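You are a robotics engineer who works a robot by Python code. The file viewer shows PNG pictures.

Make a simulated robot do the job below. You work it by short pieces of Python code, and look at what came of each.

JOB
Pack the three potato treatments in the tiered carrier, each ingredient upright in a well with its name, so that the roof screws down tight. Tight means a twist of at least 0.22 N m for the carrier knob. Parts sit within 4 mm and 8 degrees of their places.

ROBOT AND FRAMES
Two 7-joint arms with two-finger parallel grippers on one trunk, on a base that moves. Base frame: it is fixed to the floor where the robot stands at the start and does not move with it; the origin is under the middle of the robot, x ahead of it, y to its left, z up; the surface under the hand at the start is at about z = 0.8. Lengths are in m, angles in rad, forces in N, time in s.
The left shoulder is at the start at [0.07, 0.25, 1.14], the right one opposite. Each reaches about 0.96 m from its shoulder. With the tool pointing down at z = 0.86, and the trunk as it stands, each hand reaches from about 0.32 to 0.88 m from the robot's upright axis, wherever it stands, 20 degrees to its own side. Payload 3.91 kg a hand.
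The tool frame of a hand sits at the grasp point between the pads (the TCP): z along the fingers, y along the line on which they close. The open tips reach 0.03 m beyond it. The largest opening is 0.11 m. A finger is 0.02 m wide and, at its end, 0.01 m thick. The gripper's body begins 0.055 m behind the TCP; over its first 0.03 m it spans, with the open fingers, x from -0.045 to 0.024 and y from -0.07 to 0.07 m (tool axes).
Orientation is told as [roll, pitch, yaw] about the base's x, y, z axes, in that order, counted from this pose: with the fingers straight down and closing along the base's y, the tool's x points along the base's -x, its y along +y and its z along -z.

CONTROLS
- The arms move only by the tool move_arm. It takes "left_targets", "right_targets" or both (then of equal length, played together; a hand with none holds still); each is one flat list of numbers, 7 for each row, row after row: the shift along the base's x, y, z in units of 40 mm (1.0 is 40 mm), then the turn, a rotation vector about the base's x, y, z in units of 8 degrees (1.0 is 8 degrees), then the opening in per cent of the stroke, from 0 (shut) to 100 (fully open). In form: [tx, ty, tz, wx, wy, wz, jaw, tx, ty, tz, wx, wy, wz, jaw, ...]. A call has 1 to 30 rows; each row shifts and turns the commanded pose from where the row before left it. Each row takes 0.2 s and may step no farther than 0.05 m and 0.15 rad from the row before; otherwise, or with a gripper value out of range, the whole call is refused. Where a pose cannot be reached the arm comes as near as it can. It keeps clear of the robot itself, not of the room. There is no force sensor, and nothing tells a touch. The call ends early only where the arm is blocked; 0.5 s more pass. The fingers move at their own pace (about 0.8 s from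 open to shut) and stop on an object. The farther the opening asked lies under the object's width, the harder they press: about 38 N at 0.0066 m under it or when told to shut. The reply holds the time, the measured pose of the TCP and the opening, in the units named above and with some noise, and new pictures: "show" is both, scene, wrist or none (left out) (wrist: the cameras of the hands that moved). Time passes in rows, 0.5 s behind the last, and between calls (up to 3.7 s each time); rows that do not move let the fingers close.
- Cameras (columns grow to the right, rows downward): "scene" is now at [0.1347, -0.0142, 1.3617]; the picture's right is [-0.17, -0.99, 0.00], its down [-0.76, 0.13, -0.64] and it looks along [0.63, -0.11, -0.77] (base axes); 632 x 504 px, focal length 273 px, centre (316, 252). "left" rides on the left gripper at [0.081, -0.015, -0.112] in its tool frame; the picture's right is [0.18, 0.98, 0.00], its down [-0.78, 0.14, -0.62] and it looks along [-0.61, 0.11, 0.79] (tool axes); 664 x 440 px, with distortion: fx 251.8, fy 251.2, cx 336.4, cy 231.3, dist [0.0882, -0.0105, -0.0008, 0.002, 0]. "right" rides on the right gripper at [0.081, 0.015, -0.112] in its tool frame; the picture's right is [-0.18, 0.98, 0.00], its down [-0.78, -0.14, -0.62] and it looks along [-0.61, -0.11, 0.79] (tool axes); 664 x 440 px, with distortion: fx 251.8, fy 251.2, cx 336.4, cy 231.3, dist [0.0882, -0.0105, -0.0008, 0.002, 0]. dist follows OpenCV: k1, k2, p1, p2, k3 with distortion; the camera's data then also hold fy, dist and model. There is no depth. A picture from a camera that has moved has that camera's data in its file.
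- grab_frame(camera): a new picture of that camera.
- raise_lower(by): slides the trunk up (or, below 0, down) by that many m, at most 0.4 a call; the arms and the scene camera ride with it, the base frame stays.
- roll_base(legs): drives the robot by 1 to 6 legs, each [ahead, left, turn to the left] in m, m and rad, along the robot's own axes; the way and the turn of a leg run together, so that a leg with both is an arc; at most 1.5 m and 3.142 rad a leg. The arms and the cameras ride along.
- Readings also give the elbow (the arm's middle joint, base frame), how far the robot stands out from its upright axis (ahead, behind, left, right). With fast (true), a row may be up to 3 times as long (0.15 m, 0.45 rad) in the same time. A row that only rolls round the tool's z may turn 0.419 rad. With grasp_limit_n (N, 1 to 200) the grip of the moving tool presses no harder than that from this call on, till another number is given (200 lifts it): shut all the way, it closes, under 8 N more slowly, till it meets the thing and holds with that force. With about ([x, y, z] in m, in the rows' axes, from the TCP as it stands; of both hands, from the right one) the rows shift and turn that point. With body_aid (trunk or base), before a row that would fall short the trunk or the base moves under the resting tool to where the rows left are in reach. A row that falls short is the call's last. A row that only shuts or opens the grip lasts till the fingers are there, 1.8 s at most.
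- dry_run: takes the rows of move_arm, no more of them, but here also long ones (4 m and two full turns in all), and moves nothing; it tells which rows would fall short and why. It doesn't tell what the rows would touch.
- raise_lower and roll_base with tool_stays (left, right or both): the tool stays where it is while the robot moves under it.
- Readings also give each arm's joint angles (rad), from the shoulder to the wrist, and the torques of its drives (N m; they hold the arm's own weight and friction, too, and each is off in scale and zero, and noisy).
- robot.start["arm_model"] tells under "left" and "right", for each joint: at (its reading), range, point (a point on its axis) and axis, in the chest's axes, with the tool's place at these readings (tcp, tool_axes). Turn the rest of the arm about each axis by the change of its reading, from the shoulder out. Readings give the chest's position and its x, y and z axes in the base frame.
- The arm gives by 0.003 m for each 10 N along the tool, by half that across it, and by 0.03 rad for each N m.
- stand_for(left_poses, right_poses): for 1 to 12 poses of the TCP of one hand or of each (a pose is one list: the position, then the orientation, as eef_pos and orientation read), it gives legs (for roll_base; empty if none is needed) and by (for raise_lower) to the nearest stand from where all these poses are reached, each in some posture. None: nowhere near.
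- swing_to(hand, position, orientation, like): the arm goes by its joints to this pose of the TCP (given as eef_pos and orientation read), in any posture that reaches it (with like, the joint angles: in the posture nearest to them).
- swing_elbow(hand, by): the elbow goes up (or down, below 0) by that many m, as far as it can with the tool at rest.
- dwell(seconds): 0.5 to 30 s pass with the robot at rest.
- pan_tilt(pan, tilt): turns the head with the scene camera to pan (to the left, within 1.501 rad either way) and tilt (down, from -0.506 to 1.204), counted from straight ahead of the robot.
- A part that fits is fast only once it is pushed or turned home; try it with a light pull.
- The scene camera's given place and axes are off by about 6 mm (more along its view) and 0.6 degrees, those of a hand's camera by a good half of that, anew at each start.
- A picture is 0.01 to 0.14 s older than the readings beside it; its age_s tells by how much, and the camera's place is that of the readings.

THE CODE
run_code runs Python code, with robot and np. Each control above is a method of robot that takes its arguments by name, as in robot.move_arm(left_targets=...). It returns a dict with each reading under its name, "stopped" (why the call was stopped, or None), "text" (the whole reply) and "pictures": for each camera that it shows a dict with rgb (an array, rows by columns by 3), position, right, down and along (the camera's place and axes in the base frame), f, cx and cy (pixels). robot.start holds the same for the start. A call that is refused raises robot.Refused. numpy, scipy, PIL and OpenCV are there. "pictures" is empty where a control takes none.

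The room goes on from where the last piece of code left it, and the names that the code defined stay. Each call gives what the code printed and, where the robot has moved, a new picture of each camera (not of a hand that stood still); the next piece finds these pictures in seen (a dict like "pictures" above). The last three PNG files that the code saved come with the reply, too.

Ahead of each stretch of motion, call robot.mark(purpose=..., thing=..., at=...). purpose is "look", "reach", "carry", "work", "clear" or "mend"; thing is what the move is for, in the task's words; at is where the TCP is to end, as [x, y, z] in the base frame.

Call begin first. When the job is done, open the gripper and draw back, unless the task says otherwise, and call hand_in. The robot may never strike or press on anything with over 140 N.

Request:
begin()

```text
The code runs in /workdir/runs/start0.
time: 0.0
left_eef_pos: [0.5101, 0.1554, 1.0842]
left_orientation: [0.0, 0.002, -0.002]
left_gripper_width: 0.1098
left_joint angles: [1.473, 0.639, -1.068, 1.953, 1.663, -2.011, 1.314]
left_joint torques: [24.6, -1.45, 10.16, 1.98, 0.07, -0.27, -0.34]
left_elbow: [0.3997, 0.4747, 1.1162]
right_eef_pos: [0.4527, -0.2144, 1.1434]
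right_orientation: [0.0, 0.001, -0.001]
right_gripper_width: 0.1099
right_joint angles: [1.648, 0.829, -1.086, 2.077, -1.241, 2.011, -1.808]
right_joint torques: [20.49, -1.37, 6.95, -1.51, -0.22, -0.07, 0.19]
right_elbow: [0.3498, -0.5331, 1.1701]
trunk travel left (down, up): [-0.575, 0.365]
robot x, y, heading: [0.0018, -0.0006, -0.002]
stands out: [0.558, 0.29, 0.556, 0.614]
chest position: [0.0055, -0.0, 1.1403]
chest axes: [[1.0, 0.0, -0.0038], [0.0, 1.0, 0.0003], [0.0038, -0.0003, 1.0]]
head pan, tilt: [-0.173, 0.874]
at 0 s; pictures: scene, right, left
```

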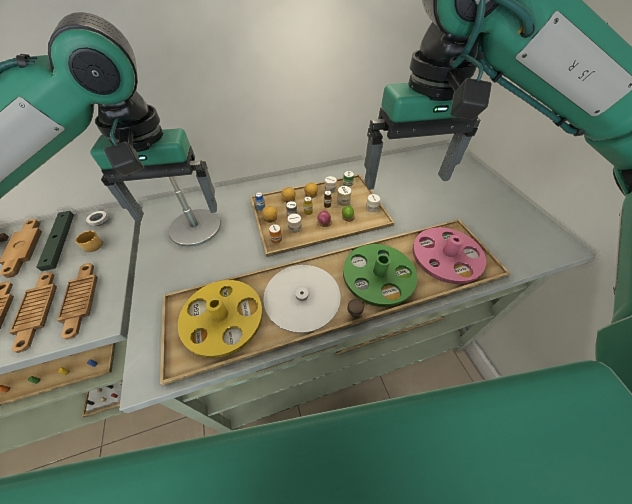

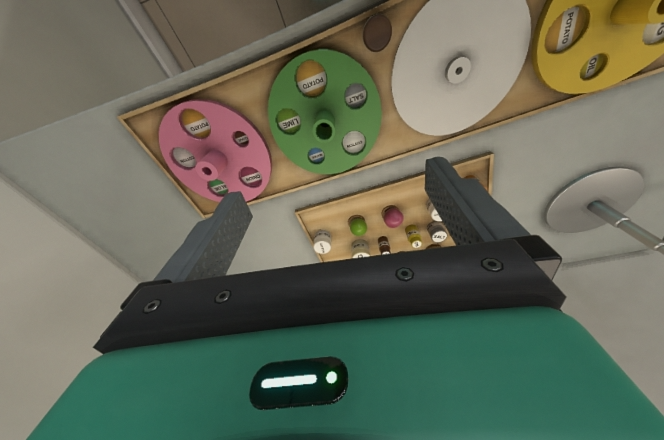

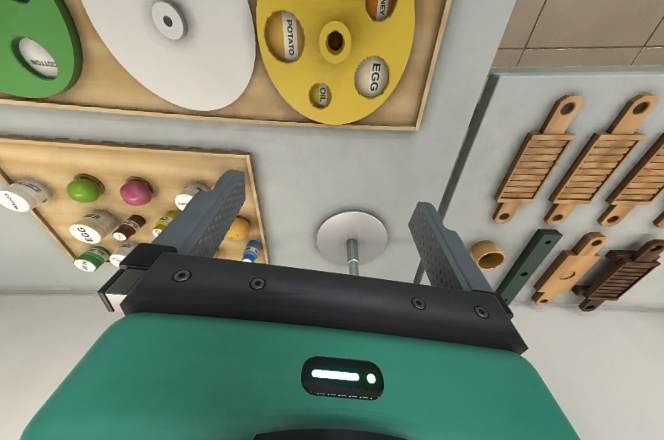

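```python
import cv2, json
from PIL import Image
s=robot.start
print(s.keys())
print(s['text'])
print(s['arm_model'])
for k,p in s['pictures'].items():
    print(k,{a:(b if a!='rgb' else b.shape) for a,b in p.items()})
def crop(p,box,scale,name):
    rgb=p['rgb'] if isinstance(p,dict) else p
    x0,y0,x1,y1=box
    im=cv2.resize(rgb[y0:y1,x0:x1],None,fx=scale,fy=scale,interpolation=cv2.INTER_CUBIC)
    Image.fromarray(im).save(name)
crop(s['pictures']['scene'],(240,160,410,265),7,'a.png')
crop(s['pictures']['scene'],(150,210,520,390),4,'b.png')
crop(s['pictures']['right'],(140,20,420,220),5,'c.png')
```

```text
dict_keys(['stopped', 'text', 'time', 'left_eef_pos', 'left_orientation', 'left_gripper_width', 'left_joint angles', 'left_joint torques', 'left_elbow', 'right_eef_pos', 'right_orientation', 'right_gripper_width', 'right_joint angles', 'right_joint torques', 'right_elbow', 'trunk travel left (down, up)', 'robot x, y, heading', 'stands out', 'chest position', 'chest axes', 'head pan, tilt', 'pictures', 'arm_model'])
time: 0.0
left_eef_pos: [0.5101, 0.1554, 1.0842]
left_orientation: [0.0, 0.002, -0.002]
left_gripper_width: 0.1098
left_joint angles: [1.473, 0.639, -1.068, 1.953, 1.663, -2.011, 1.314]
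left_joint torques: [24.6, -1.45, 10.16, 1.98, 0.07, -0.27, -0.34]
left_elbow: [0.3997, 0.4747, 1.1162]
right_eef_pos: [0.4527, -0.2144, 1.1434]
right_orientation: [0.0, 0.001, -0.001]
right_gripper_width: 0.1099
right_joint angles: [1.648, 0.829, -1.086, 2.077, -1.241, 2.011, -1.808]
right_joint torques: [20.49, -1.37, 6.95, -1.51, -0.22, -0.07, 0.19]
right_elbow: [0.3498, -0.5331, 1.1701]
trunk travel left (down, up): [-0.575, 0.365]
robot x, y, heading: [0.0018, -0.0006, -0.002]
stands out: [0.558, 0.29, 0.556, 0.614]
chest position: [0.0055, -0.0, 1.1403]
chest axes: [[1.0, 0.0, -0.0038], [0.0, 1.0, 0.0003], [0.0038, -0.0003, 1.0]]
head pan, tilt: [-0.173, 0.874]
{'left': {'at': [1.47236, 0.63879, -1.06779, 1.95302, 1.66347, -2.01114, 1.31423], 'range': [[-1.15192, 2.96706], [-0.40143, 2.56563], [-2.56563, 2.56563], [0.03491, 2.51327], [-2.86234, 2.86234], [-2.00713, 2.00713], [-3.00197, 3.00197]], 'point': [[0.0656, 0.1747, 0.0005], [0.0656, 0.2503, 0.0005], [0.1615, 0.3219, -0.0086], [0.3966, 0.4747, -0.0213], [0.4425, 0.377, 0.0312], [0.4996, 0.1568, 0.1389], [0.4999, 0.1568, 0.0839]], 'axis': [[0.0, -1.0, 0.0003], [0.0945, 0.0003, 0.9955], [-0.7992, -0.5962, 0.076], [0.2033, -0.3872, -0.8993], [-0.2268, 0.8749, -0.4279], [-0.9672, -0.2538, -0.0064], [-0.0067, 0.0002, 1.0]], 'slides': [False, False, False, False, False, False, False], 'tcp': [0.5008, 0.1568, -0.0511], 'tool_axes': [[-1.0, 0.0, -0.0067], [0.0, 1.0, -0.0002], [0.0067, -0.0002, -1.0]]}, 'right': {'at': [1.64829, 0.82955, -1.08559, 2.07642, -1.24128, 2.00992, -1.80834], 'range': [[-1.15192, 2.96706], [-0.40143, 2.56563], [-2.56563, 2.56563], [0.03491, 2.51327], [-2.86234, 2.86234], [-2.00713, 2.00713], [-3.00197, 3.00197]], 'point': [[0.0656, -0.1741, 0.0006], [0.0656, -0.2497, 0.0007], [0.1464, -0.3382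, 0.0073], [0.3471, -0.5328, 0.033], [0.3896, -0.4357, 0.0895], [0.4424, -0.2143, 0.1967], [0.4428, -0.2144, 0.1417]], 'axis': [[0.0, -1.0, 0.0003], [0.0813, -0.0003, -0.9967], [0.673, -0.7376, 0.0551], [-0.4148, -0.3147, 0.8538], [0.2099, 0.8799, 0.4263], [-0.972, 0.235, -0.0065], [0.0066, -0.0004, -1.0]], 'slides': [False, False, False, False, False, False, False], 'tcp': [0.4437, -0.2144, 0.0067], 'tool_axes': [[-1.0, -0.0003, -0.0066], [-0.0003, 1.0, -0.0004], [0.0066, -0.0004, -1.0]]}}
scene {'position': array([ 0.1347, -0.0142,  1.3617]), 'right': array([-1.721e-01, -9.851e-01,  4.000e-04]), 'down': array([-0.7578,  0.1321, -0.6389]), 'along': array([ 0.6293, -0.1102, -0.7693]), 'f': 273.2, 'cx': 316.0, 'cy': 252.0, 'age_s': 0.048, 'rgb': (504, 632, 3)}
right {'position': array([ 0.3724, -0.2004,  1.2534]), 'right': array([ 1.789e-01,  9.838e-01, -3.000e-04]), 'down': array([ 0.7764, -0.1409,  0.6143]), 'along': array([ 0.6043, -0.1102, -0.7891]), 'f': 251.8, 'cx': 336.4, 'cy': 231.3, 'fy': 251.2, 'dist': array([ 0.0882, -0.0105, -0.0008,  0.002 ,  0.    ]), 'model': 'radial', 'age_s': 0.029, 'rgb': (440, 664, 3)}
left {'position': array([0.4271, 0.1425, 1.1989]), 'right': array([-0.1793,  0.9838, -0.0011]), 'down': array([0.7749, 0.142 , 0.6159]), 'along': array([ 0.6061,  0.1097, -0.7878]), 'f': 251.8, 'cx': 336.4, 'cy': 231.3, 'fy': 251.2, 'dist': array([ 0.0882, -0.0105, -0.0008,  0.002 ,  0.    ]), 'model': 'radial', 'age_s': 0.024, 'rgb': (440, 664, 3)}
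at 0 s; pictures: a.png, b.png, c.png
```

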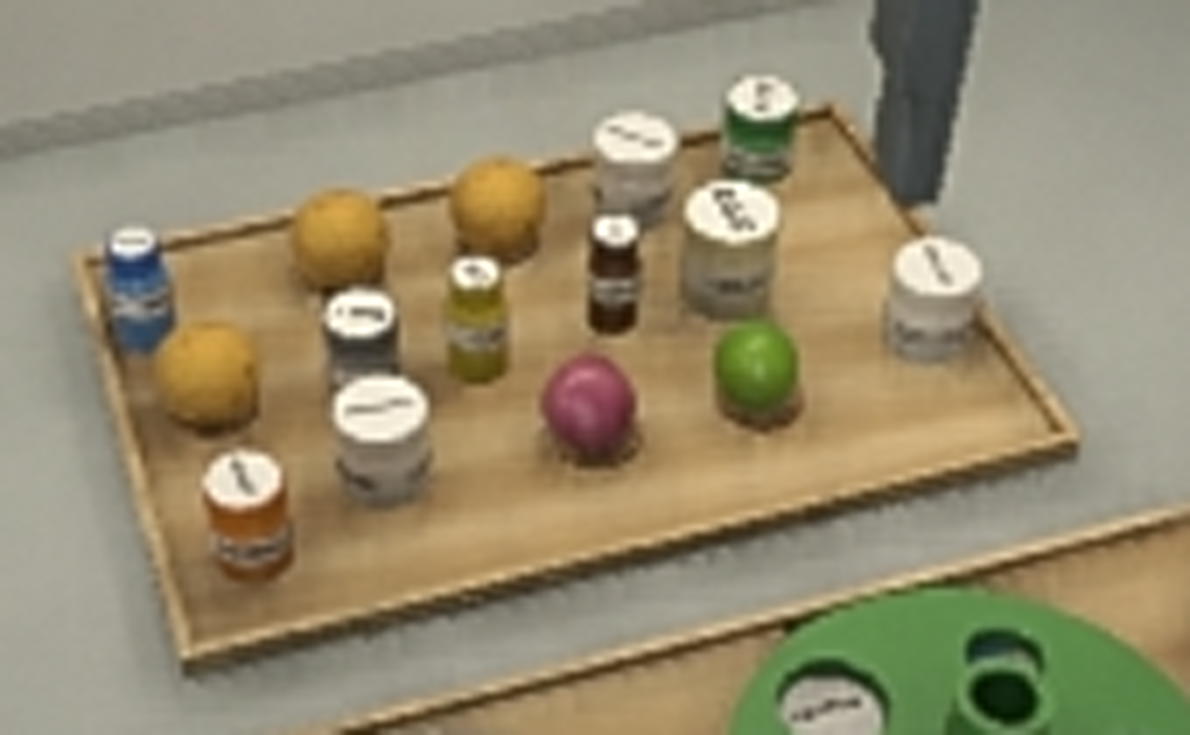

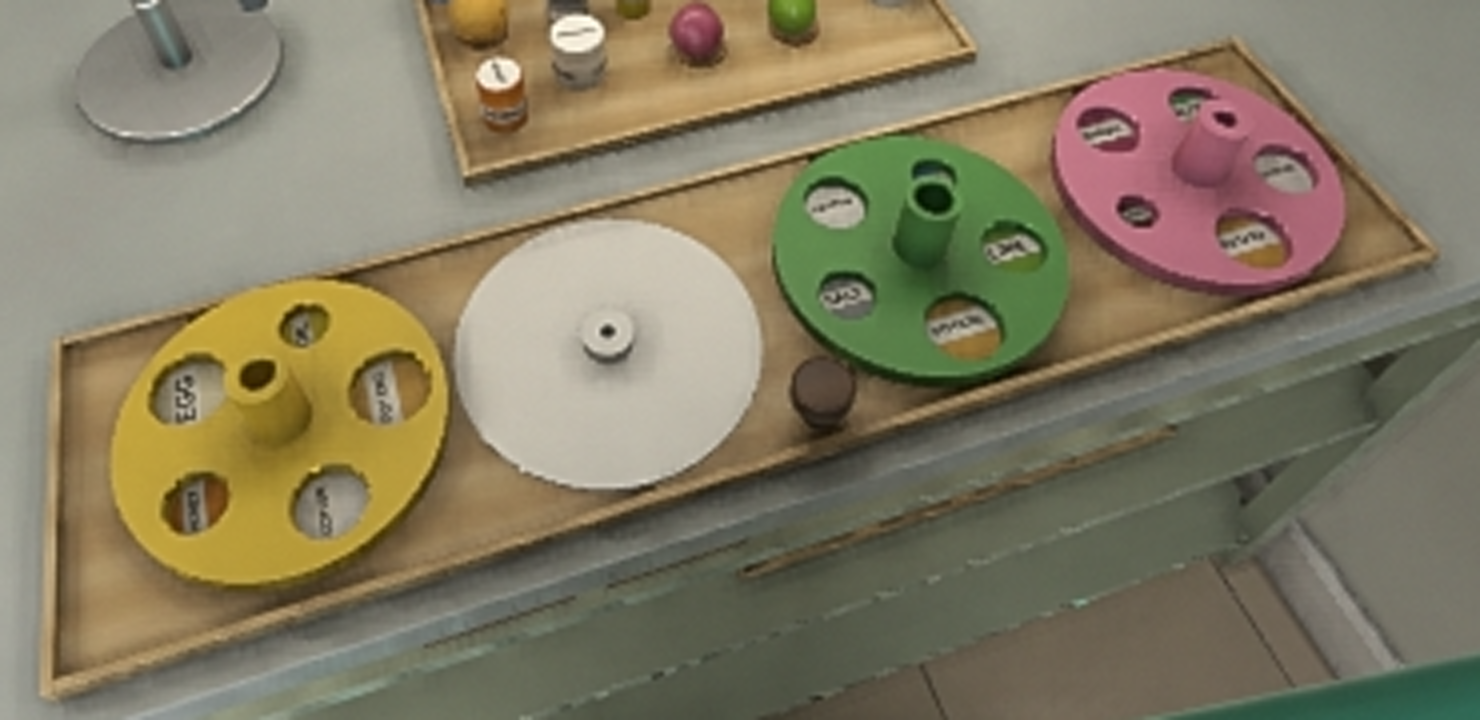

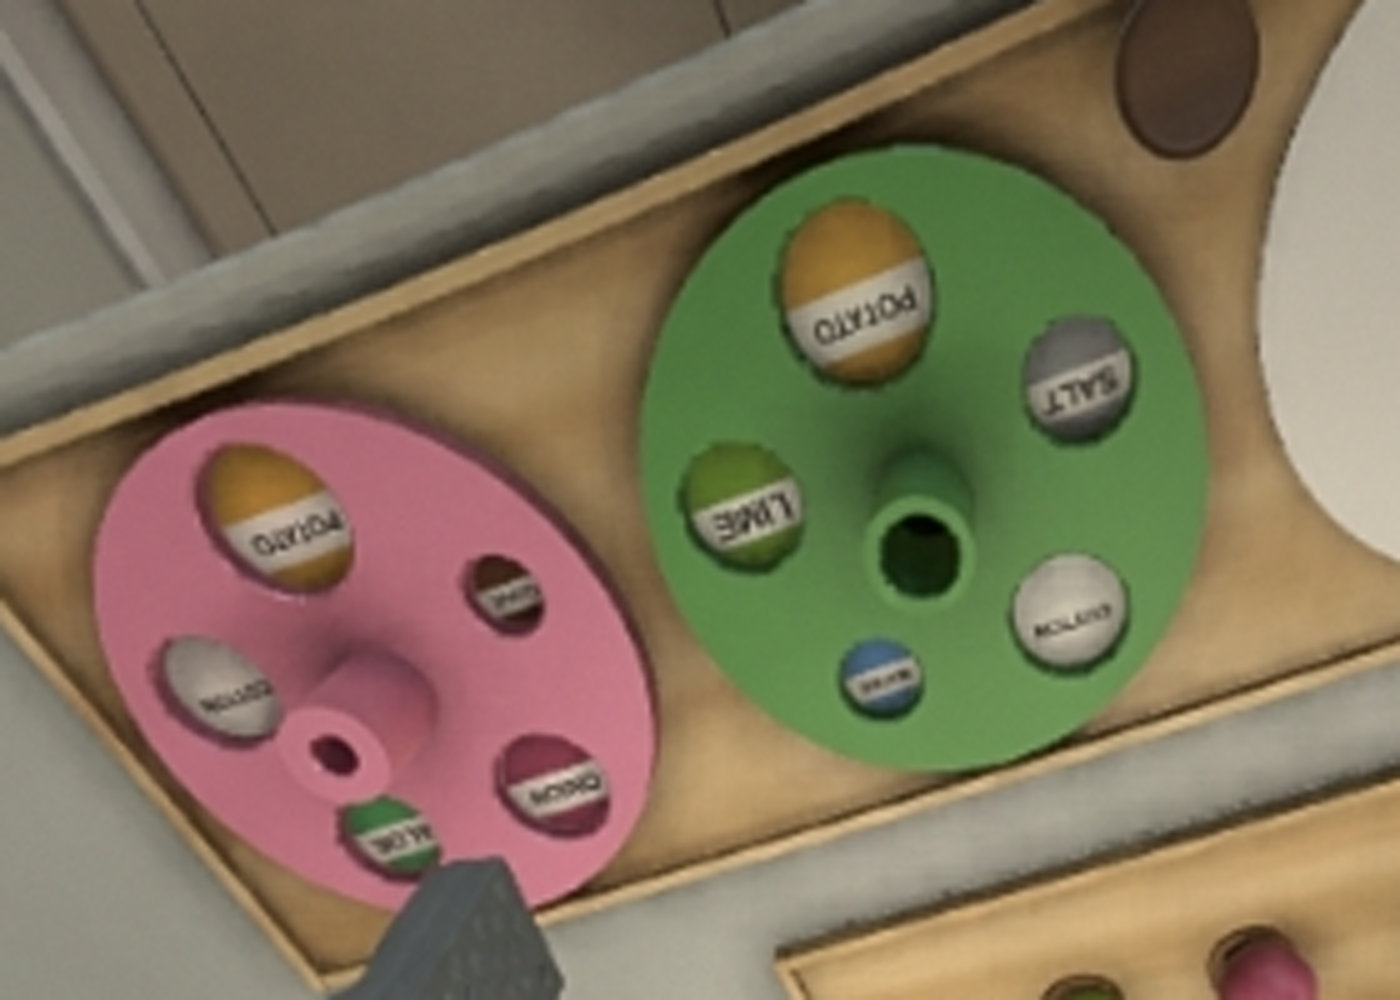

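```python
crop(s['pictures']['left'],(0,130,280,290),5,'a.png')
crop(s['pictures']['left'],(120,0,430,140),5,'b.png')
crop(s['pictures']['right'],(520,140,664,290),7,'c.png')
```

```text
at 0 s; pictures: a.png, b.png, c.png
```

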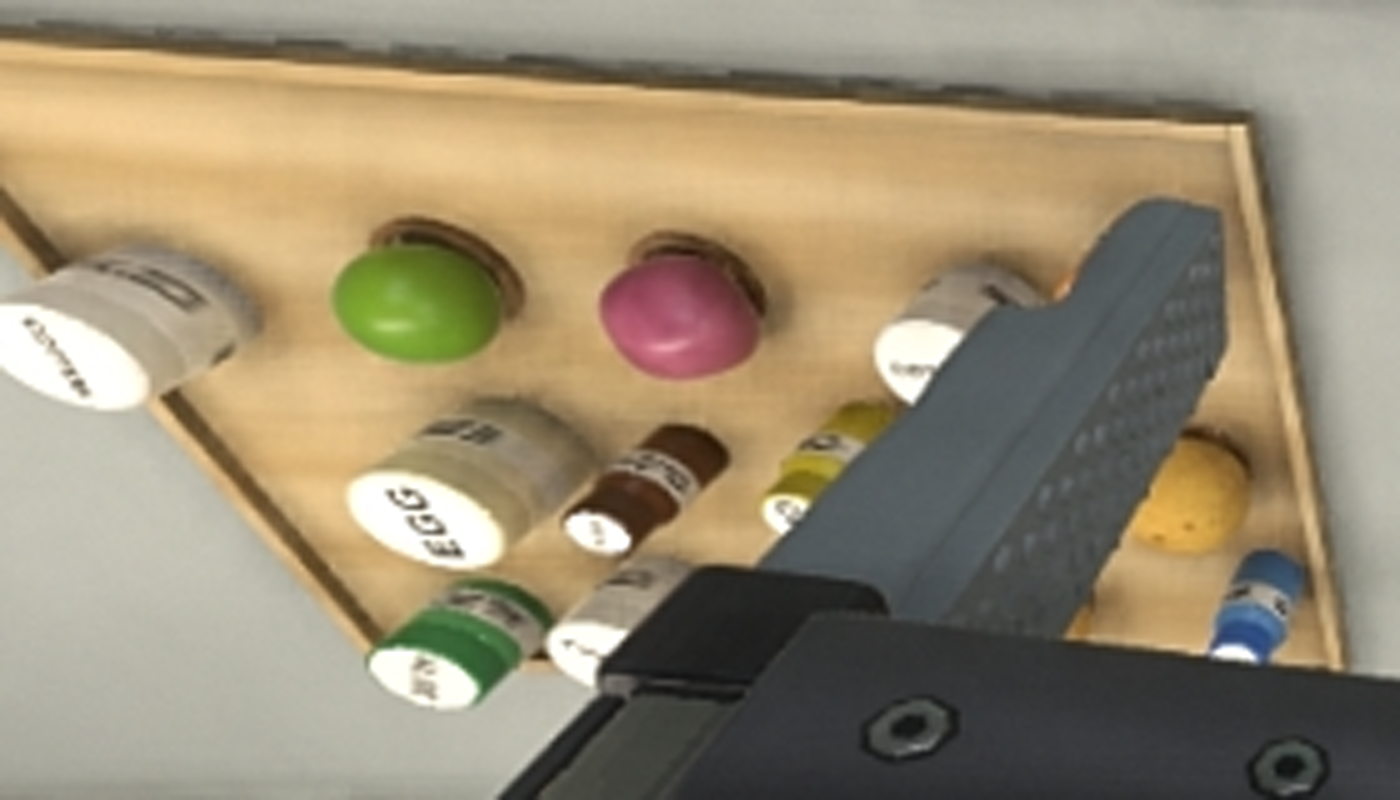

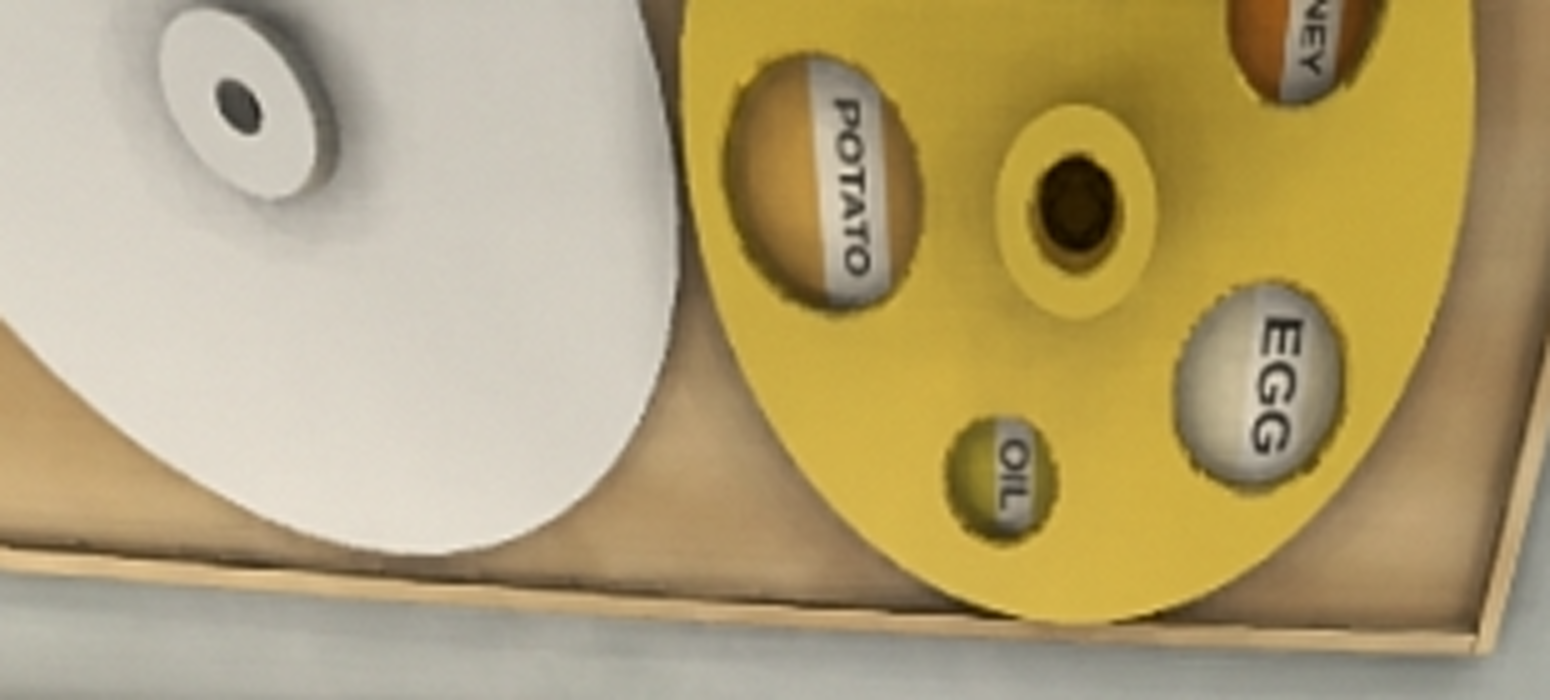

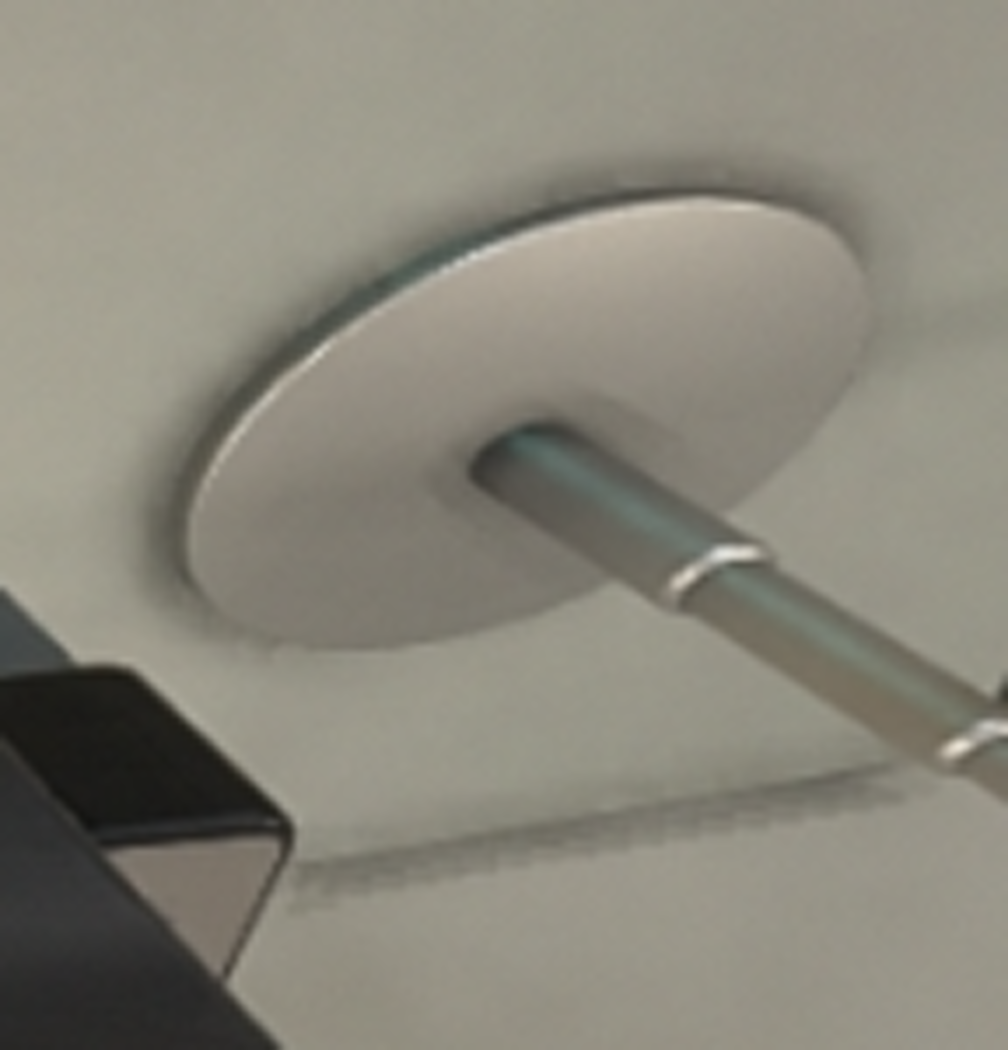

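```python
crop(s['pictures']['scene'],(140,150,240,255),9,'a.png')
crop(s['pictures']['right'],(290,160,500,280),7,'b.png')
crop(s['pictures']['left'],(300,195,410,295),9,'c.png')
```

```text
at 0 s; pictures: a.png, b.png, c.png
```

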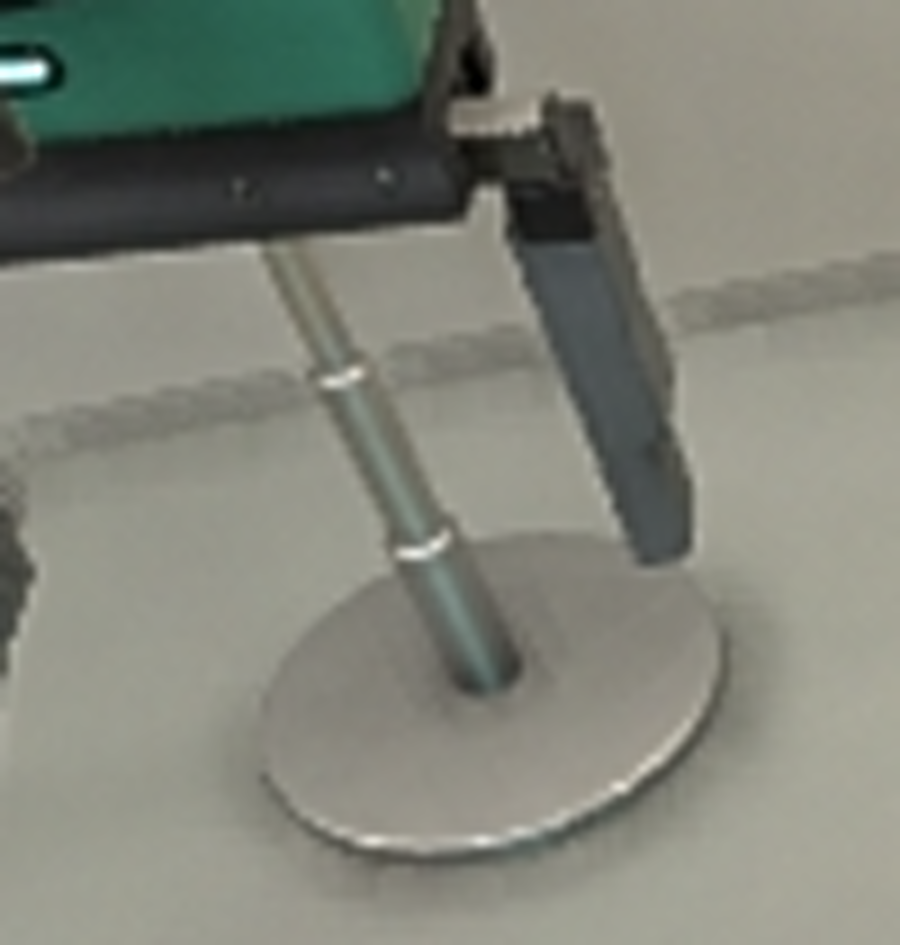

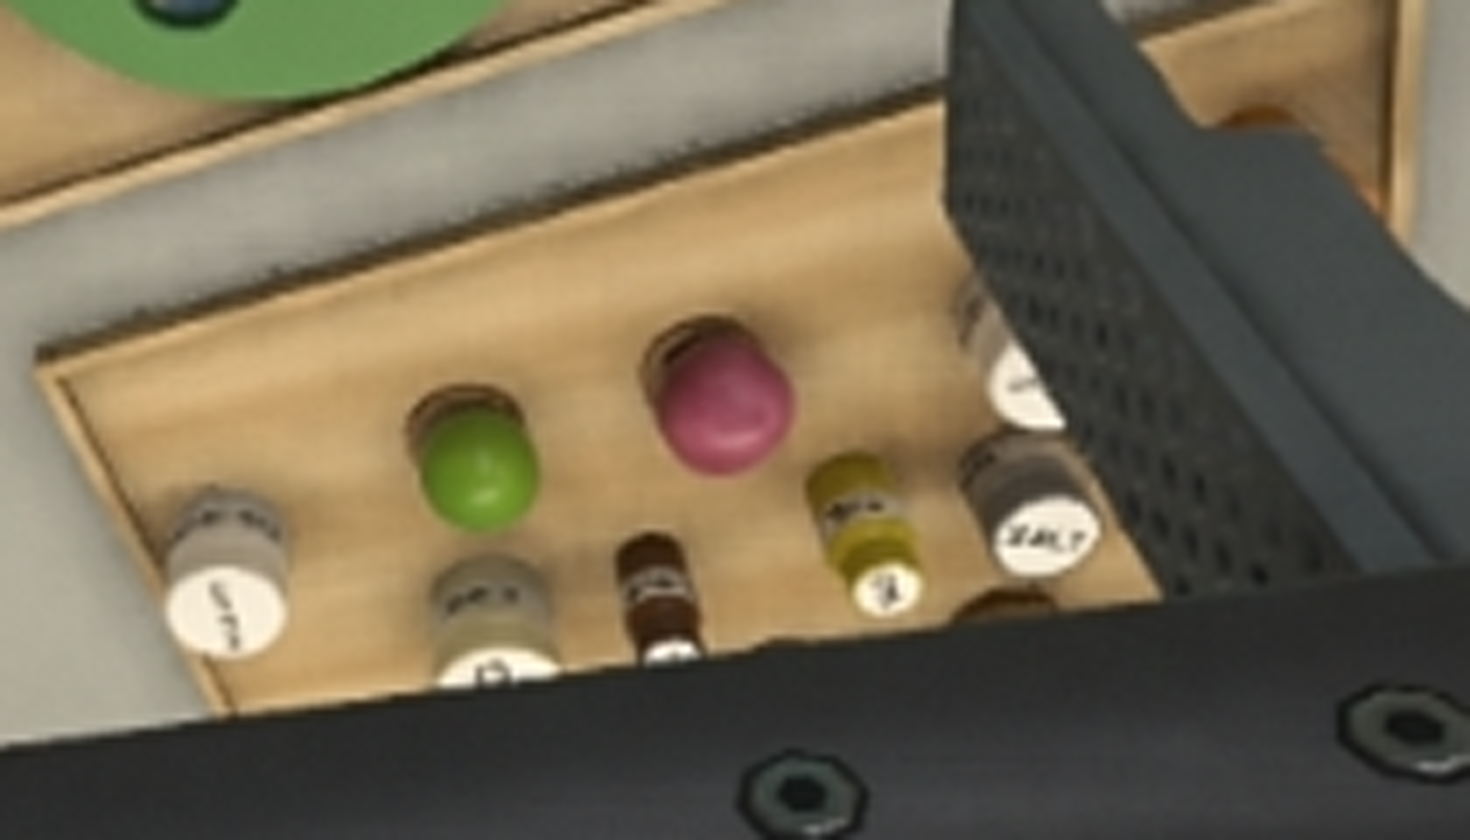

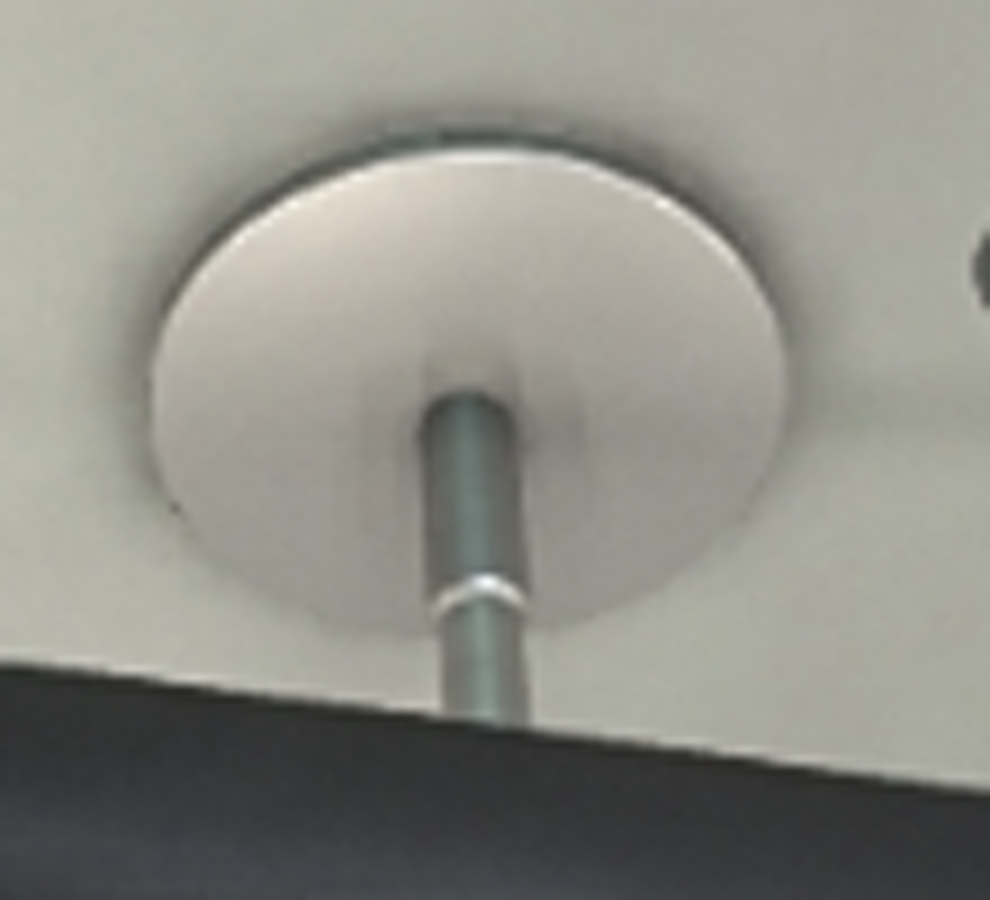

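```python
from scipy.spatial.transform import Rotation as Rot
from scipy.optimize import least_squares
np.set_printoptions(precision=4,suppress=True,linewidth=160)
def camR(p):
    R=np.stack([p['right'],p['down'],p['along']],1).astype(float)
    u,_,vt=np.linalg.svd(R); return u@vt
def proj(p,X):
    X=np.atleast_2d(np.asarray(X,float)); c=(X-p['position'])@camR(p)
    x=c[:,0]/c[:,2]; y=c[:,1]/c[:,2]
    if 'dist' in p:
        k1,k2,p1,p2,k3=p['dist']; r2=x*x+y*y; k=1+k1*r2+k2*r2*r2+k3*r2**3
        x,y=x*k+2*p1*x*y+p2*(r2+2*x*x), y*k+p1*(r2+2*y*y)+2*p2*x*y
    return np.stack([p['f']*x+p['cx'],p.get('fy',p['f'])*y+p['cy']],1)
def ray(p,uv):
    uv=np.atleast_2d(np.asarray(uv,float))
    xd=(uv[:,0]-p['cx'])/p['f']; yd=(uv[:,1]-p['cy'])/p.get('fy',p['f'])
    x,y=xd.copy(),yd.copy()
    if 'dist' in p:
        k1,k2,p1,p2,k3=p['dist']
        for _ in range(40):
            r2=x*x+y*y; k=1+k1*r2+k2*r2*r2+k3*r2**3
            x,y=(xd-2*p1*x*y-p2*(r2+2*x*x))/k,(yd-p1*(r2+2*y*y)-2*p2*x*y)/k
    d=np.stack([x,y,np.ones_like(x)],1)@camR(p).T
    return d/np.linalg.norm(d,axis=1,keepdims=True)
def onz(p,uv,z):
    d=ray(p,uv); t=(z-p['position'][2])/d[:,2]
    X=p['position']+d*t[:,None]
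    return X[0] if len(X)==1 else X
def tri(obs):
    A=np.zeros((3,3));b=np.zeros(3)
    for p,uv in obs:
        d=ray(p,uv)[0]; M=np.eye(3)-np.outer(d,d); A+=M; b+=M@p['position']
    X=np.linalg.solve(A,b)
    return X,[np.round(proj(p,X)[0]-np.array(uv),1) for p,uv in obs]
S0,R0,L0=[s['pictures'][k] for k in('scene','right','left')]
def c(x,y,sc,x0,y0): return (x/sc+x0,y/sc+y0)
sa=lambda x,y:c(x,y,7,240,160); sb=lambda x,y:c(x,y,4,150,210); rc=lambda x,y:c(x,y,5,140,20)
la=lambda x,y:c(x,y,5,0,130); lb=lambda x,y:c(x,y,5,120,0); rp=lambda x,y:c(x,y,7,520,140)
sp=lambda x,y:c(x,y,9,140,150); rb=lambda x,y:c(x,y,7,290,160); lp=lambda x,y:c(x,y,9,300,195)
F={
'green_hub':[(S0,sb(933,197)),(R0,rc(920,553))],
'pink_hub':[(S0,sb(1225,119)),(R0,rc(333,755))],
'yel_hub':[(S0,sb(257,373)),(L0,lb(1076,212))],
'roof_hub':[(S0,sb(607,330)),(L0,lb(240,106)),(R0,(458.5,70))],
'knob':[(S0,sb(824,385)),(R0,rc(1188,65))],
'g_pot':[(S0,sb(963,327)),(R0,rc(855,291))],
'g_cot':[(S0,sb(836,202)),(R0,rc(1070,612)),(L0,(39,58))],
'y_pot':[(S0,sb(391,389)),(L0,lb(822,185)),(R0,(567,29))],
'y_oil':[(S0,sb(303,325)),(L0,lb(1001,480)),(R0,(593.5,66))],
'post_base':[(S0,sp(488,668)),(L0,lp(467,422)),(R0,rp(522,455))],
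'post_s1':[(S0,sp(420,535)),(L0,lp(480,610)),(R0,rp(722,580))],
'post_s2':[(S0,sp(340,370)),(R0,rp(990,745))],
'cot1':[(S0,sa(936,267)),(L0,la(65,356)),(R0,rb(226,612))],
'egg':[(S0,sa(732,211)),(L0,la(426,520))],
'iod':[(S0,sa(616,231)),(L0,la(597,533))],
'aloe':[(S0,sa(761,97)),(L0,la(425,678))],
'oil':[(S0,sa(476,273)),(R0,rb(887,589))],
'salt':[(S0,sa(361,313)),(R0,rb(1046,537))],
'lime':[(S0,sa(757,368)),(L0,la(418,303)),(R0,rb(480,467))],
'onion':[(S0,sa(590,405)),(L0,la(680,315)),(R0,rb(724,403))],
'tray_nl':[(S0,sa(185,660)),(L0,la(1248,125))],
'tray_nr':[(S0,sa(1078,437)),(R0,rb(35,368))],
'big_fl':[(S0,sb(55,340)),(L0,lb(1490,652))],
'big_fr':[(S0,sb(1235,38)),(R0,rc(322,992))],
}
for k,o in F.items():
    X,e=tri(o); print(k,X,e)
```

```text
green_hub [ 0.4814 -0.2339  0.876 ] [array([2.2, 1. ]), array([3.2, 1.9])]
pink_hub [ 0.5066 -0.4233  0.8816] [array([ 2.5, -0. ]), array([3.9, 0.5])]
yel_hub [0.4406 0.1426 0.8678] [array([-0.2,  0.1]), array([-0.5,  0.2])]
roof_hub [ 0.4578 -0.0398  0.8241] [array([0.8, 1.5]), array([-1.4, -4.7]), array([1.1, 5.6])]
knob [ 0.3912 -0.1486  0.8484] [array([2.1, 1.1]), array([3.3, 2.5])]
g_pot [ 0.4227 -0.2413  0.8298] [array([2.5, 0.9]), array([3.7, 2.1])]
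g_cot [ 0.5285 -0.195   0.8173] [array([0.8, 1.6]), array([1.9, 3.3]), array([-2.2, -2.1])]
y_pot [0.4437 0.0838 0.8216] [array([-0.1,  1.2]), array([-0.7, -5.7]), array([-1.2,  7.1])]
y_oil [0.4934 0.1325 0.8223] [array([-0. ,  1.1]), array([-0.1, -4.4]), array([-0.8,  6. ])]
post_base [0.7325 0.2279 0.8229] [array([-0.4,  0.3]), array([-0.3, -1.8]), array([0.4, 2.2])]
post_s1 [0.7319 0.2281 0.8798] [array([-0.3, -0.2]), array([-0. , -2.2]), array([0.3, 1.9])]
post_s2 [0.7274 0.226  0.941 ] [array([0.1, 0.3]), array([0.4, 0.4])]
cot1 [ 0.7271 -0.2929  0.8463] [array([1.2, 0.4]), array([ 0.9, -1.3]), array([1.5, 1.5])]
egg [ 0.7675 -0.2108  0.8582] [array([ 0. , -0.4]), array([ 0.4, -0.6])]
iod [ 0.7608 -0.1595  0.8607] [array([ 0.1, -0.6]), array([ 0.7, -1. ])]
aloe [ 0.8539 -0.2459  0.852 ] [array([ 0. , -0.4]), array([ 0.4, -0.6])]
oil [ 0.7399 -0.0984  0.8588] [array([0.5, 0.8]), array([0.7, 1. ])]
salt [ 0.7393 -0.0503  0.8456] [array([0.4, 0.7]), array([0.7, 0.9])]
lime [ 0.7016 -0.2101  0.8261] [array([0.8, 0.3]), array([ 0.8, -2.1]), array([1.1, 2. ])]
onion [ 0.6915 -0.137   0.8257] [array([0.5, 0.5]), array([ 0.4, -2. ]), array([0.9, 2.2])]
tray_nl [0.6021 0.0354 0.8084] [array([ 0. , -0.1]), array([ 0.1, -0.1])]
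tray_nr [ 0.6466 -0.3335  0.8166] [array([1.6, 0.8]), array([2.1, 1.1])]
big_fl [0.5209 0.2802 0.8068] [array([-0.6,  0.2]), array([-0.9,  0.1])]
big_fr [ 0.6193 -0.5124  0.8276] [array([ 1.6, -0.1]), array([2.3, 0.1])]
at 0 s; pictures: none, as the robot has not moved
```

```python
import time
def Rtool(o):
    return Rot.from_euler('xyz',o).as_matrix()@np.diag([-1.,1,-1])
res={}
for cam in ('scene','left','right'):
    res[cam]=[robot.grab_frame(camera=cam) for _ in range(6)]
    for r in res[cam]:
        p=r['pictures'][cam]
        if cam=='scene': print(cam,r.get('time'),p['position'],p['along'],p['right'])
        else:
            if cam+'_eef_pos' in r:
                Rt=Rtool(r[cam+'_orientation']); 
                print(cam,r['time'],np.array(r[cam+'_eef_pos']),r[cam+'_orientation'],p['position'],Rt.T@(p['position']-r[cam+'_eef_pos']),Rt.T@p['along'])
            else: print(cam,p['position'],p['along'])
print(r['text'])
```

```text
scene None [ 0.1347 -0.0142  1.3617] [ 0.6293 -0.1102 -0.7693] [-0.1721 -0.9851  0.0004]
scene None [ 0.1347 -0.0142  1.3617] [ 0.6293 -0.1102 -0.7693] [-0.1721 -0.9851  0.0004]
scene None [ 0.1347 -0.0142  1.3617] [ 0.6293 -0.1102 -0.7693] [-0.1721 -0.9851  0.0004]
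scene None [ 0.1347 -0.0142  1.3617] [ 0.6293 -0.1102 -0.7693] [-0.1721 -0.9851  0.0004]
scene None [ 0.1347 -0.0142  1.3617] [ 0.6293 -0.1102 -0.7693] [-0.1721 -0.9851  0.0004]
scene None [ 0.1347 -0.0142  1.3617] [ 0.6293 -0.1102 -0.7693] [-0.1721 -0.9851  0.0004]
left [0.4271 0.1425 1.1989] [ 0.6061  0.1097 -0.7878]
left [0.4271 0.1425 1.1989] [ 0.6061  0.1097 -0.7878]
left [0.4271 0.1425 1.1989] [ 0.6061  0.1097 -0.7878]
left [0.4271 0.1425 1.1989] [ 0.6061  0.1097 -0.7878]
left [0.4271 0.1425 1.1989] [ 0.6061  0.1097 -0.7878]
left [0.4271 0.1425 1.1989] [ 0.6061  0.1097 -0.7878]
right [ 0.3724 -0.2004  1.2534] [ 0.6043 -0.1102 -0.7891]
right [ 0.3724 -0.2004  1.2534] [ 0.6043 -0.1102 -0.7891]
right [ 0.3724 -0.2004  1.2534] [ 0.6043 -0.1102 -0.7891]
right [ 0.3724 -0.2004  1.2534] [ 0.6043 -0.1102 -0.7891]
right [ 0.3724 -0.2004  1.2534] [ 0.6043 -0.1102 -0.7891]
right [ 0.3724 -0.2004  1.2534] [ 0.6043 -0.1102 -0.7891]
taken
at 0 s; pictures: none, as the robot has not moved
```

```python
def avgpic(cam,n=6):
    ps=[robot.grab_frame(camera=cam)['pictures'][cam] for _ in range(n)]
    p=dict(ps[-1]); p['rgb']=np.mean([q['rgb'].astype(float) for q in ps],0).round().astype(np.uint8); p['cam']=cam
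    return p
for cam,p in (('scene',S0),('left',L0),('right',R0)):
    p['cam']=cam; p['rgb']=np.mean([r['pictures'][cam]['rgb'].astype(float) for r in res[cam]],0).round().astype(np.uint8)
CAL={k:np.zeros(6) for k in('scene','left','right')}
def cal(p,d=None):
    d=CAL[p['cam']] if d is None else d
    R=camR(p); R2=R@Rot.from_rotvec(d[3:]).as_matrix()
    q=dict(p); q['position']=p['position']+R@d[:3]; q['right'],q['down'],q['along']=R2.T
    return q
names=list(F); X0=np.array([tri(F[k])[0] for k in names])
cams=['scene','left','right']
sig={'scene':np.array([.004,.004,.006,.007,.007,.007]),'left':np.array([.003,.003,.003,.004,.004,.004]),'right':np.array([.003,.003,.003,.004,.004,.004])}
def resid(v):
    D={k:v[6*i:6*i+6] for i,k in enumerate(cams)}; X=v[18:].reshape(-1,3); r=[]
    P={id(p):cal(p,D[p['cam']]) for p in (S0,L0,R0)}
    for k,x in zip(names,X):
        for p,uv in F[k]: r+=list((proj(P[id(p)],x)[0]-uv)/0.5)
    for k in cams: r+=list(D[k]/sig[k])
    z=dict(zip(names,X[:,2]))
    for a,b in (('green_hub','pink_hub'),('green_hub','yel_hub'),('g_pot','y_pot'),('g_cot','y_oil'),('g_pot','g_cot'),('tray_nl','tray_nr'),('big_fl','big_fr')):
        r.append((z[a]-z[b])/0.001)
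    return np.array(r)
o=least_squares(resid,np.r_[np.zeros(18),X0.ravel()],loss='soft_l1',x_scale=0.001)
for i,k in enumerate(cams): CAL[k]=o.x[6*i:6*i+6]; print(k,CAL[k])
for k in names:
    X,e=tri([(cal(p),uv) for p,uv in F[k]]); print(k,X,e)
S=cal(S0)
for n,uv in dict(tl=(122,411),tr=(595,258),tbl=(140,200),tbr=(445,143)).items(): print(n,onz(S,uv,0.80))
```

```text
scene [ 0.0032  0.0021 -0.0081  0.0006 -0.0001  0.0008]
left [-0.0002 -0.001  -0.0019  0.0037  0.0003 -0.0016]
right [ 0.0032  0.0025  0.0056 -0.0045 -0.0042  0.002 ]
green_hub [ 0.4868 -0.2376  0.8684] [array([0.1, 0. ]), array([0.1, 0.1])]
pink_hub [ 0.5164 -0.4367  0.8659] [array([ 0., -0.]), array([0., 0.])]
yel_hub [0.4374 0.142  0.8675] [array([-0.,  0.]), array([-0.1,  0. ])]
roof_hub [ 0.459  -0.0415  0.8223] [array([0.3, 0.1]), array([0.2, 0.2]), array([0.4, 0. ])]
knob [ 0.3961 -0.1508  0.8371] [array([-0.1, -0.1]), array([-0.2, -0.1])]
g_pot [ 0.4281 -0.2459  0.8177] [array([0.1, 0. ]), array([0.2, 0.1])]
g_cot [ 0.529  -0.197   0.8175] [array([-0.2,  0.5]), array([ 0. , -0.1]), array([-1.,  1.])]
y_pot [0.4453 0.0832 0.8178] [array([ 0. , -0.1]), array([ 0.2, -0.2]), array([-0.2,  0. ])]
y_oil [0.4959 0.1325 0.8174] [array([0.3, 0.1]), array([ 0.3, -0.1]), array([0.3, 0.3])]
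post_base [0.7411 0.2307 0.8145] [array([0.1, 0.2]), array([-0.1,  0.4]), array([ 0.2, -0.1])]
post_s1 [0.7413 0.2313 0.8718] [array([ 0.2, -0.2]), array([ 0.3, -0. ]), array([-0. , -0.2])]
post_s2 [0.7415 0.2323 0.9327] [array([-0. , -0.1]), array([-0.1, -0.1])]
cot1 [ 0.7267 -0.2945  0.8478] [array([ 0.1, -0. ]), array([0.1, 0.1]), array([ 0.1, -0.1])]
egg [ 0.7694 -0.2156  0.8551] [array([ 0., -0.]), array([ 0. , -0.1])]
iod [ 0.7622 -0.1635  0.858 ] [array([ 0. , -0.3]), array([ 0.3, -0.4])]
aloe [ 0.8575 -0.2515  0.8484] [array([-0.,  0.]), array([-0.,  0.])]
oil [ 0.7435 -0.1006  0.8584] [array([0., 0.]), array([0., 0.])]
salt [ 0.7451 -0.0521  0.843 ] [array([-0., -0.]), array([-0. , -0.1])]
lime [ 0.7018 -0.2121  0.827 ] [array([ 0. , -0.3]), array([ 0.3, -0.5]), array([-0. ,  0.1])]
onion [ 0.6922 -0.1392  0.8259] [array([-0. , -0.1]), array([ 0.1, -0.2]), array([-0. ,  0.1])]
tray_nl [0.5996 0.0341 0.8081] [array([-0. ,  0.1]), array([-0.1,  0.1])]
tray_nr [ 0.6524 -0.3381  0.8119] [array([0.1, 0. ]), array([0.1, 0.1])]
big_fl [0.517  0.2795 0.8082] [array([-0.3,  0.1]), array([-0.4,  0.1])]
big_fr [ 0.6354 -0.5319  0.8077] [array([-0.3,  0. ]), array([-0.5, -0. ])]
tl [0.2822 0.3148 0.8   ]
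tr [ 0.4435 -0.8215  0.8   ]
tbl [0.9024 0.4207 0.8   ]
tbr [ 1.065  -0.7089  0.8   ]
at 0 s; pictures: none, as the robot has not moved
```

```python
from scipy.ndimage import map_coordinates, gaussian_filter
def circ(C,r,n=60,a=None):
    a=np.linspace(0,2*np.pi,n,endpoint=False) if a is None else a
    return np.asarray(C,float)+r*np.stack([np.cos(a),np.sin(a),0*a],1)
def view(p,box,sc,name=None,curves=(),pts=(),rot=False):
    x0,y0,x1,y1=[int(v) for v in box]
    H,W=p['rgb'].shape[:2]; x0=max(x0,0);y0=max(y0,0);x1=min(x1,W);y1=min(y1,H)
    im=cv2.resize(p['rgb'][y0:y1,x0:x1],None,fx=sc,fy=sc,interpolation=cv2.INTER_CUBIC).copy()
    q=cal(p)
    for cv in curves:
        if (((cv-q['position'])@q['along'])<0.01).any(): continue
        uv=(proj(q,cv)-[x0,y0])*sc-0.5
        for u in uv:
            if abs(u).max()<1e4: cv2.circle(im,(int(round(u[0]*16)),int(round(u[1]*16))),16,(255,0,0),-1,cv2.LINE_AA,4)
    for u in pts:
        u=(np.array(u)-[x0,y0])*sc-0.5; cv2.circle(im,(int(round(u[0]*16)),int(round(u[1]*16))),20,(0,0,255),-1,cv2.LINE_AA,4)
    if rot: im=im[::-1,::-1]
    if name: Image.fromarray(im).save(name)
    return im
def edges(p,X,w=2.0,closed=True,thr=6):
    # subpixel strongest colour edge along the normal of the projected curve
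    q=cal(p); uv=proj(q,X)
    t=(np.roll(uv,-1,0)-np.roll(uv,1,0)) if closed else np.gradient(uv,axis=0)
    t/=np.linalg.norm(t,axis=1,keepdims=True); n=np.stack([t[:,1],-t[:,0]],1)
    if 'sm' not in p: p['sm']=gaussian_filter(p['rgb'].astype(float),(0.5,0.5,0))
    ss=np.arange(-w-0.5,w+0.51,0.125)
    P=uv[:,None,:]+ss[None,:,None]*n[:,None,:]-0.5
    V=np.stack([map_coordinates(p['sm'][...,k],[P[...,1],P[...,0]],order=3,mode='nearest') for k in range(3)],-1)
    G=np.linalg.norm(V[:,8:]-V[:,:-8],axis=-1); sg=ss[4:-4]
    i=G.argmax(1); g=G.max(1); H,W=p['rgb'].shape[:2]
    ok=(i>0)&(i<len(sg)-1)&(g>thr)&(uv[:,0]>3)&(uv[:,0]<W-3)&(uv[:,1]>3)&(uv[:,1]<H-3)
    return (uv+sg[i][:,None]*n),ok,g
def cres(q,uv,C,r):
    # distance in px of image points from the projected circle
    X=np.atleast_2d(onz(q,uv,C[2])); a=np.arctan2(X[:,1]-C[1],X[:,0]-C[0])
    u0=proj(q,circ(C,r,a=a)); u1=proj(q,circ(C,r,a=a+0.01)); t=u1-u0; t/=np.linalg.norm(t,axis=1,keepdims=True)
    return ((uv-u0)*np.stack([t[:,1],-t[:,0]],1)).sum(1)
def fitc(ps,C,r,fixz=True,fixr=False,ws=(3,2,1.5),n=60,mask=None):
    C=np.array(C,float)
    for w in ws:
        E=[]
        for p in ps:
            X=circ(C,r,n); uv,ok,g=edges(p,X,w)
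            if mask is not None: ok&=mask(p,X,C,uv)
            if ok.sum()>3: E.append((cal(p),uv[ok]))
        def f(v): return np.concatenate([cres(q,uv,[v[0],v[1],C[2] if fixz else v[2]],r if fixr else v[3]) for q,uv in E])
        o=least_squares(f,[*C,r],loss='cauchy',f_scale=0.3,x_scale=0.001)
        C=np.array([o.x[0],o.x[1],C[2] if fixz else o.x[2]]); r=r if fixr else o.x[3]
    return C,r,np.median(abs(o.fun))
ZT=0.8175
OB={}
for k,C,ps in (('green',[0.4868,-0.2376],[R0]),('pink',[0.5164,-0.4367],[R0]),('yellow',[0.4374,0.142],[L0,S0])):
    Ch,rh,e=fitc(ps,[*C,0.8675],0.017); Cp,rp_,e2=fitc(ps,[*C,ZT],0.088,ws=(5,3,2),n=120)
    OB[k+'_hub']=(Ch,rh); OB[k]=(Cp,rp_); print(k,Ch,rh,e,Cp,rp_,e2)
R=cal(R0);L=cal(L0)
W0={'g_potato':(R0,rc(855,291),.023),'g_salt':(R0,rc(1080,378),.016),'g_cotton':(R0,rc(1070,612),.018),'g_water':(R0,rc(882,678),.013),'g_lime':(R0,rc(741,507),.019),
'p_potato':(R0,rc(275,518),.023),'p_iodine':(R0,rc(503,594),.012),'p_onion':(R0,rc(553,786),.02),'p_aloe':(R0,rc(388,835),.016),'p_cotton':(R0,rc(213,692),.019),
'y_potato':(L0,lb(822,185),.023),'y_oil':(L0,lb(1001,480),.013),'y_egg':(L0,lb(1259,387),.021),'y_honey':(S0,sb(196,503),.016),'y_cotton':(S0,sb(331,501),.019)}
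for k,(p,uv,r) in W0.items():
    C,r,e=fitc([p],onz(cal(p),uv,ZT),r); OB[k]=(C,r); T=OB[{'g':'green','p':'pink','y':'yellow'}[k[0]]][0]
    d=C-T; print(k,C,round(r,4),round(e,2),'rad',np.hypot(*d[:2]).round(4),'ang',np.degrees(np.arctan2(d[1],d[0])).round(1))
cs=[circ(C,r,40 if r<0.05 else 120) for C,r in OB.values()]
view(R0,(140,20,420,220),5,'a.png',cs); view(S0,(150,210,520,390),4,'b.png',cs); _=view(L0,(120,0,430,140),5,'c.png',cs)
```

```text
green [ 0.4856 -0.2374  0.8675] 0.014031020106408982 0.22979075357393003 [ 0.4885 -0.2384  0.8175] 0.09007466296166917 0.12506408184063295
pink [ 0.5165 -0.4357  0.8675] 0.01649195519665574 0.11689374541795743 [ 0.5169 -0.4367  0.8175] 0.09014994457519232 0.12069805538153165
yellow [0.438  0.1421 0.8675] 0.016537832048138232 0.1237280670939147 [0.4382 0.1421 0.8175] 0.0903831535154163 0.125675341400738
g_potato [ 0.4301 -0.2448  0.8175] 0.0224 0.24 rad 0.0588 ang -173.8
g_salt [ 0.4601 -0.1856  0.8175] 0.016 0.41 rad 0.0599 ang 118.2
g_cotton [ 0.5288 -0.1973  0.8175] 0.0182 0.12 rad 0.0576 ang 45.6
g_water [ 0.5406 -0.2659  0.8175] 0.015 0.16 rad 0.0589 ang -27.8
g_lime [ 0.4783 -0.2966  0.8175] 0.0199 0.23 rad 0.0591 ang -100.0
p_potato [ 0.4581 -0.4442  0.8175] 0.0229 0.15 rad 0.0593 ang -172.8
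p_iodine [ 0.4908 -0.383   0.8175] 0.0131 0.13 rad 0.0598 ang 115.9
p_onion [ 0.5591 -0.3949  0.8175] 0.0211 0.13 rad 0.0594 ang 44.7
p_aloe [ 0.5691 -0.4637  0.8175] 0.0185 0.23 rad 0.0587 ang -27.4
p_cotton [ 0.5066 -0.4939  0.8175] 0.0203 0.14 rad 0.0581 ang -100.2
y_potato [0.4466 0.0836 0.8175] 0.0232 0.2 rad 0.0591 ang -81.8
y_oil [0.4965 0.1324 0.8175] 0.0152 0.25 rad 0.0591 ang -9.5
y_egg [0.4653 0.1945 0.8175] 0.0226 0.35 rad 0.059 ang 62.6
y_honey [0.396  0.1844 0.8175] 0.0171 0.13 rad 0.0597 ang 134.9
y_cotton [0.3849 0.1158 0.8175] 0.0204 0.23 rad 0.0595 ang -153.7
at 0 s; pictures: a.png, b.png, c.png
```

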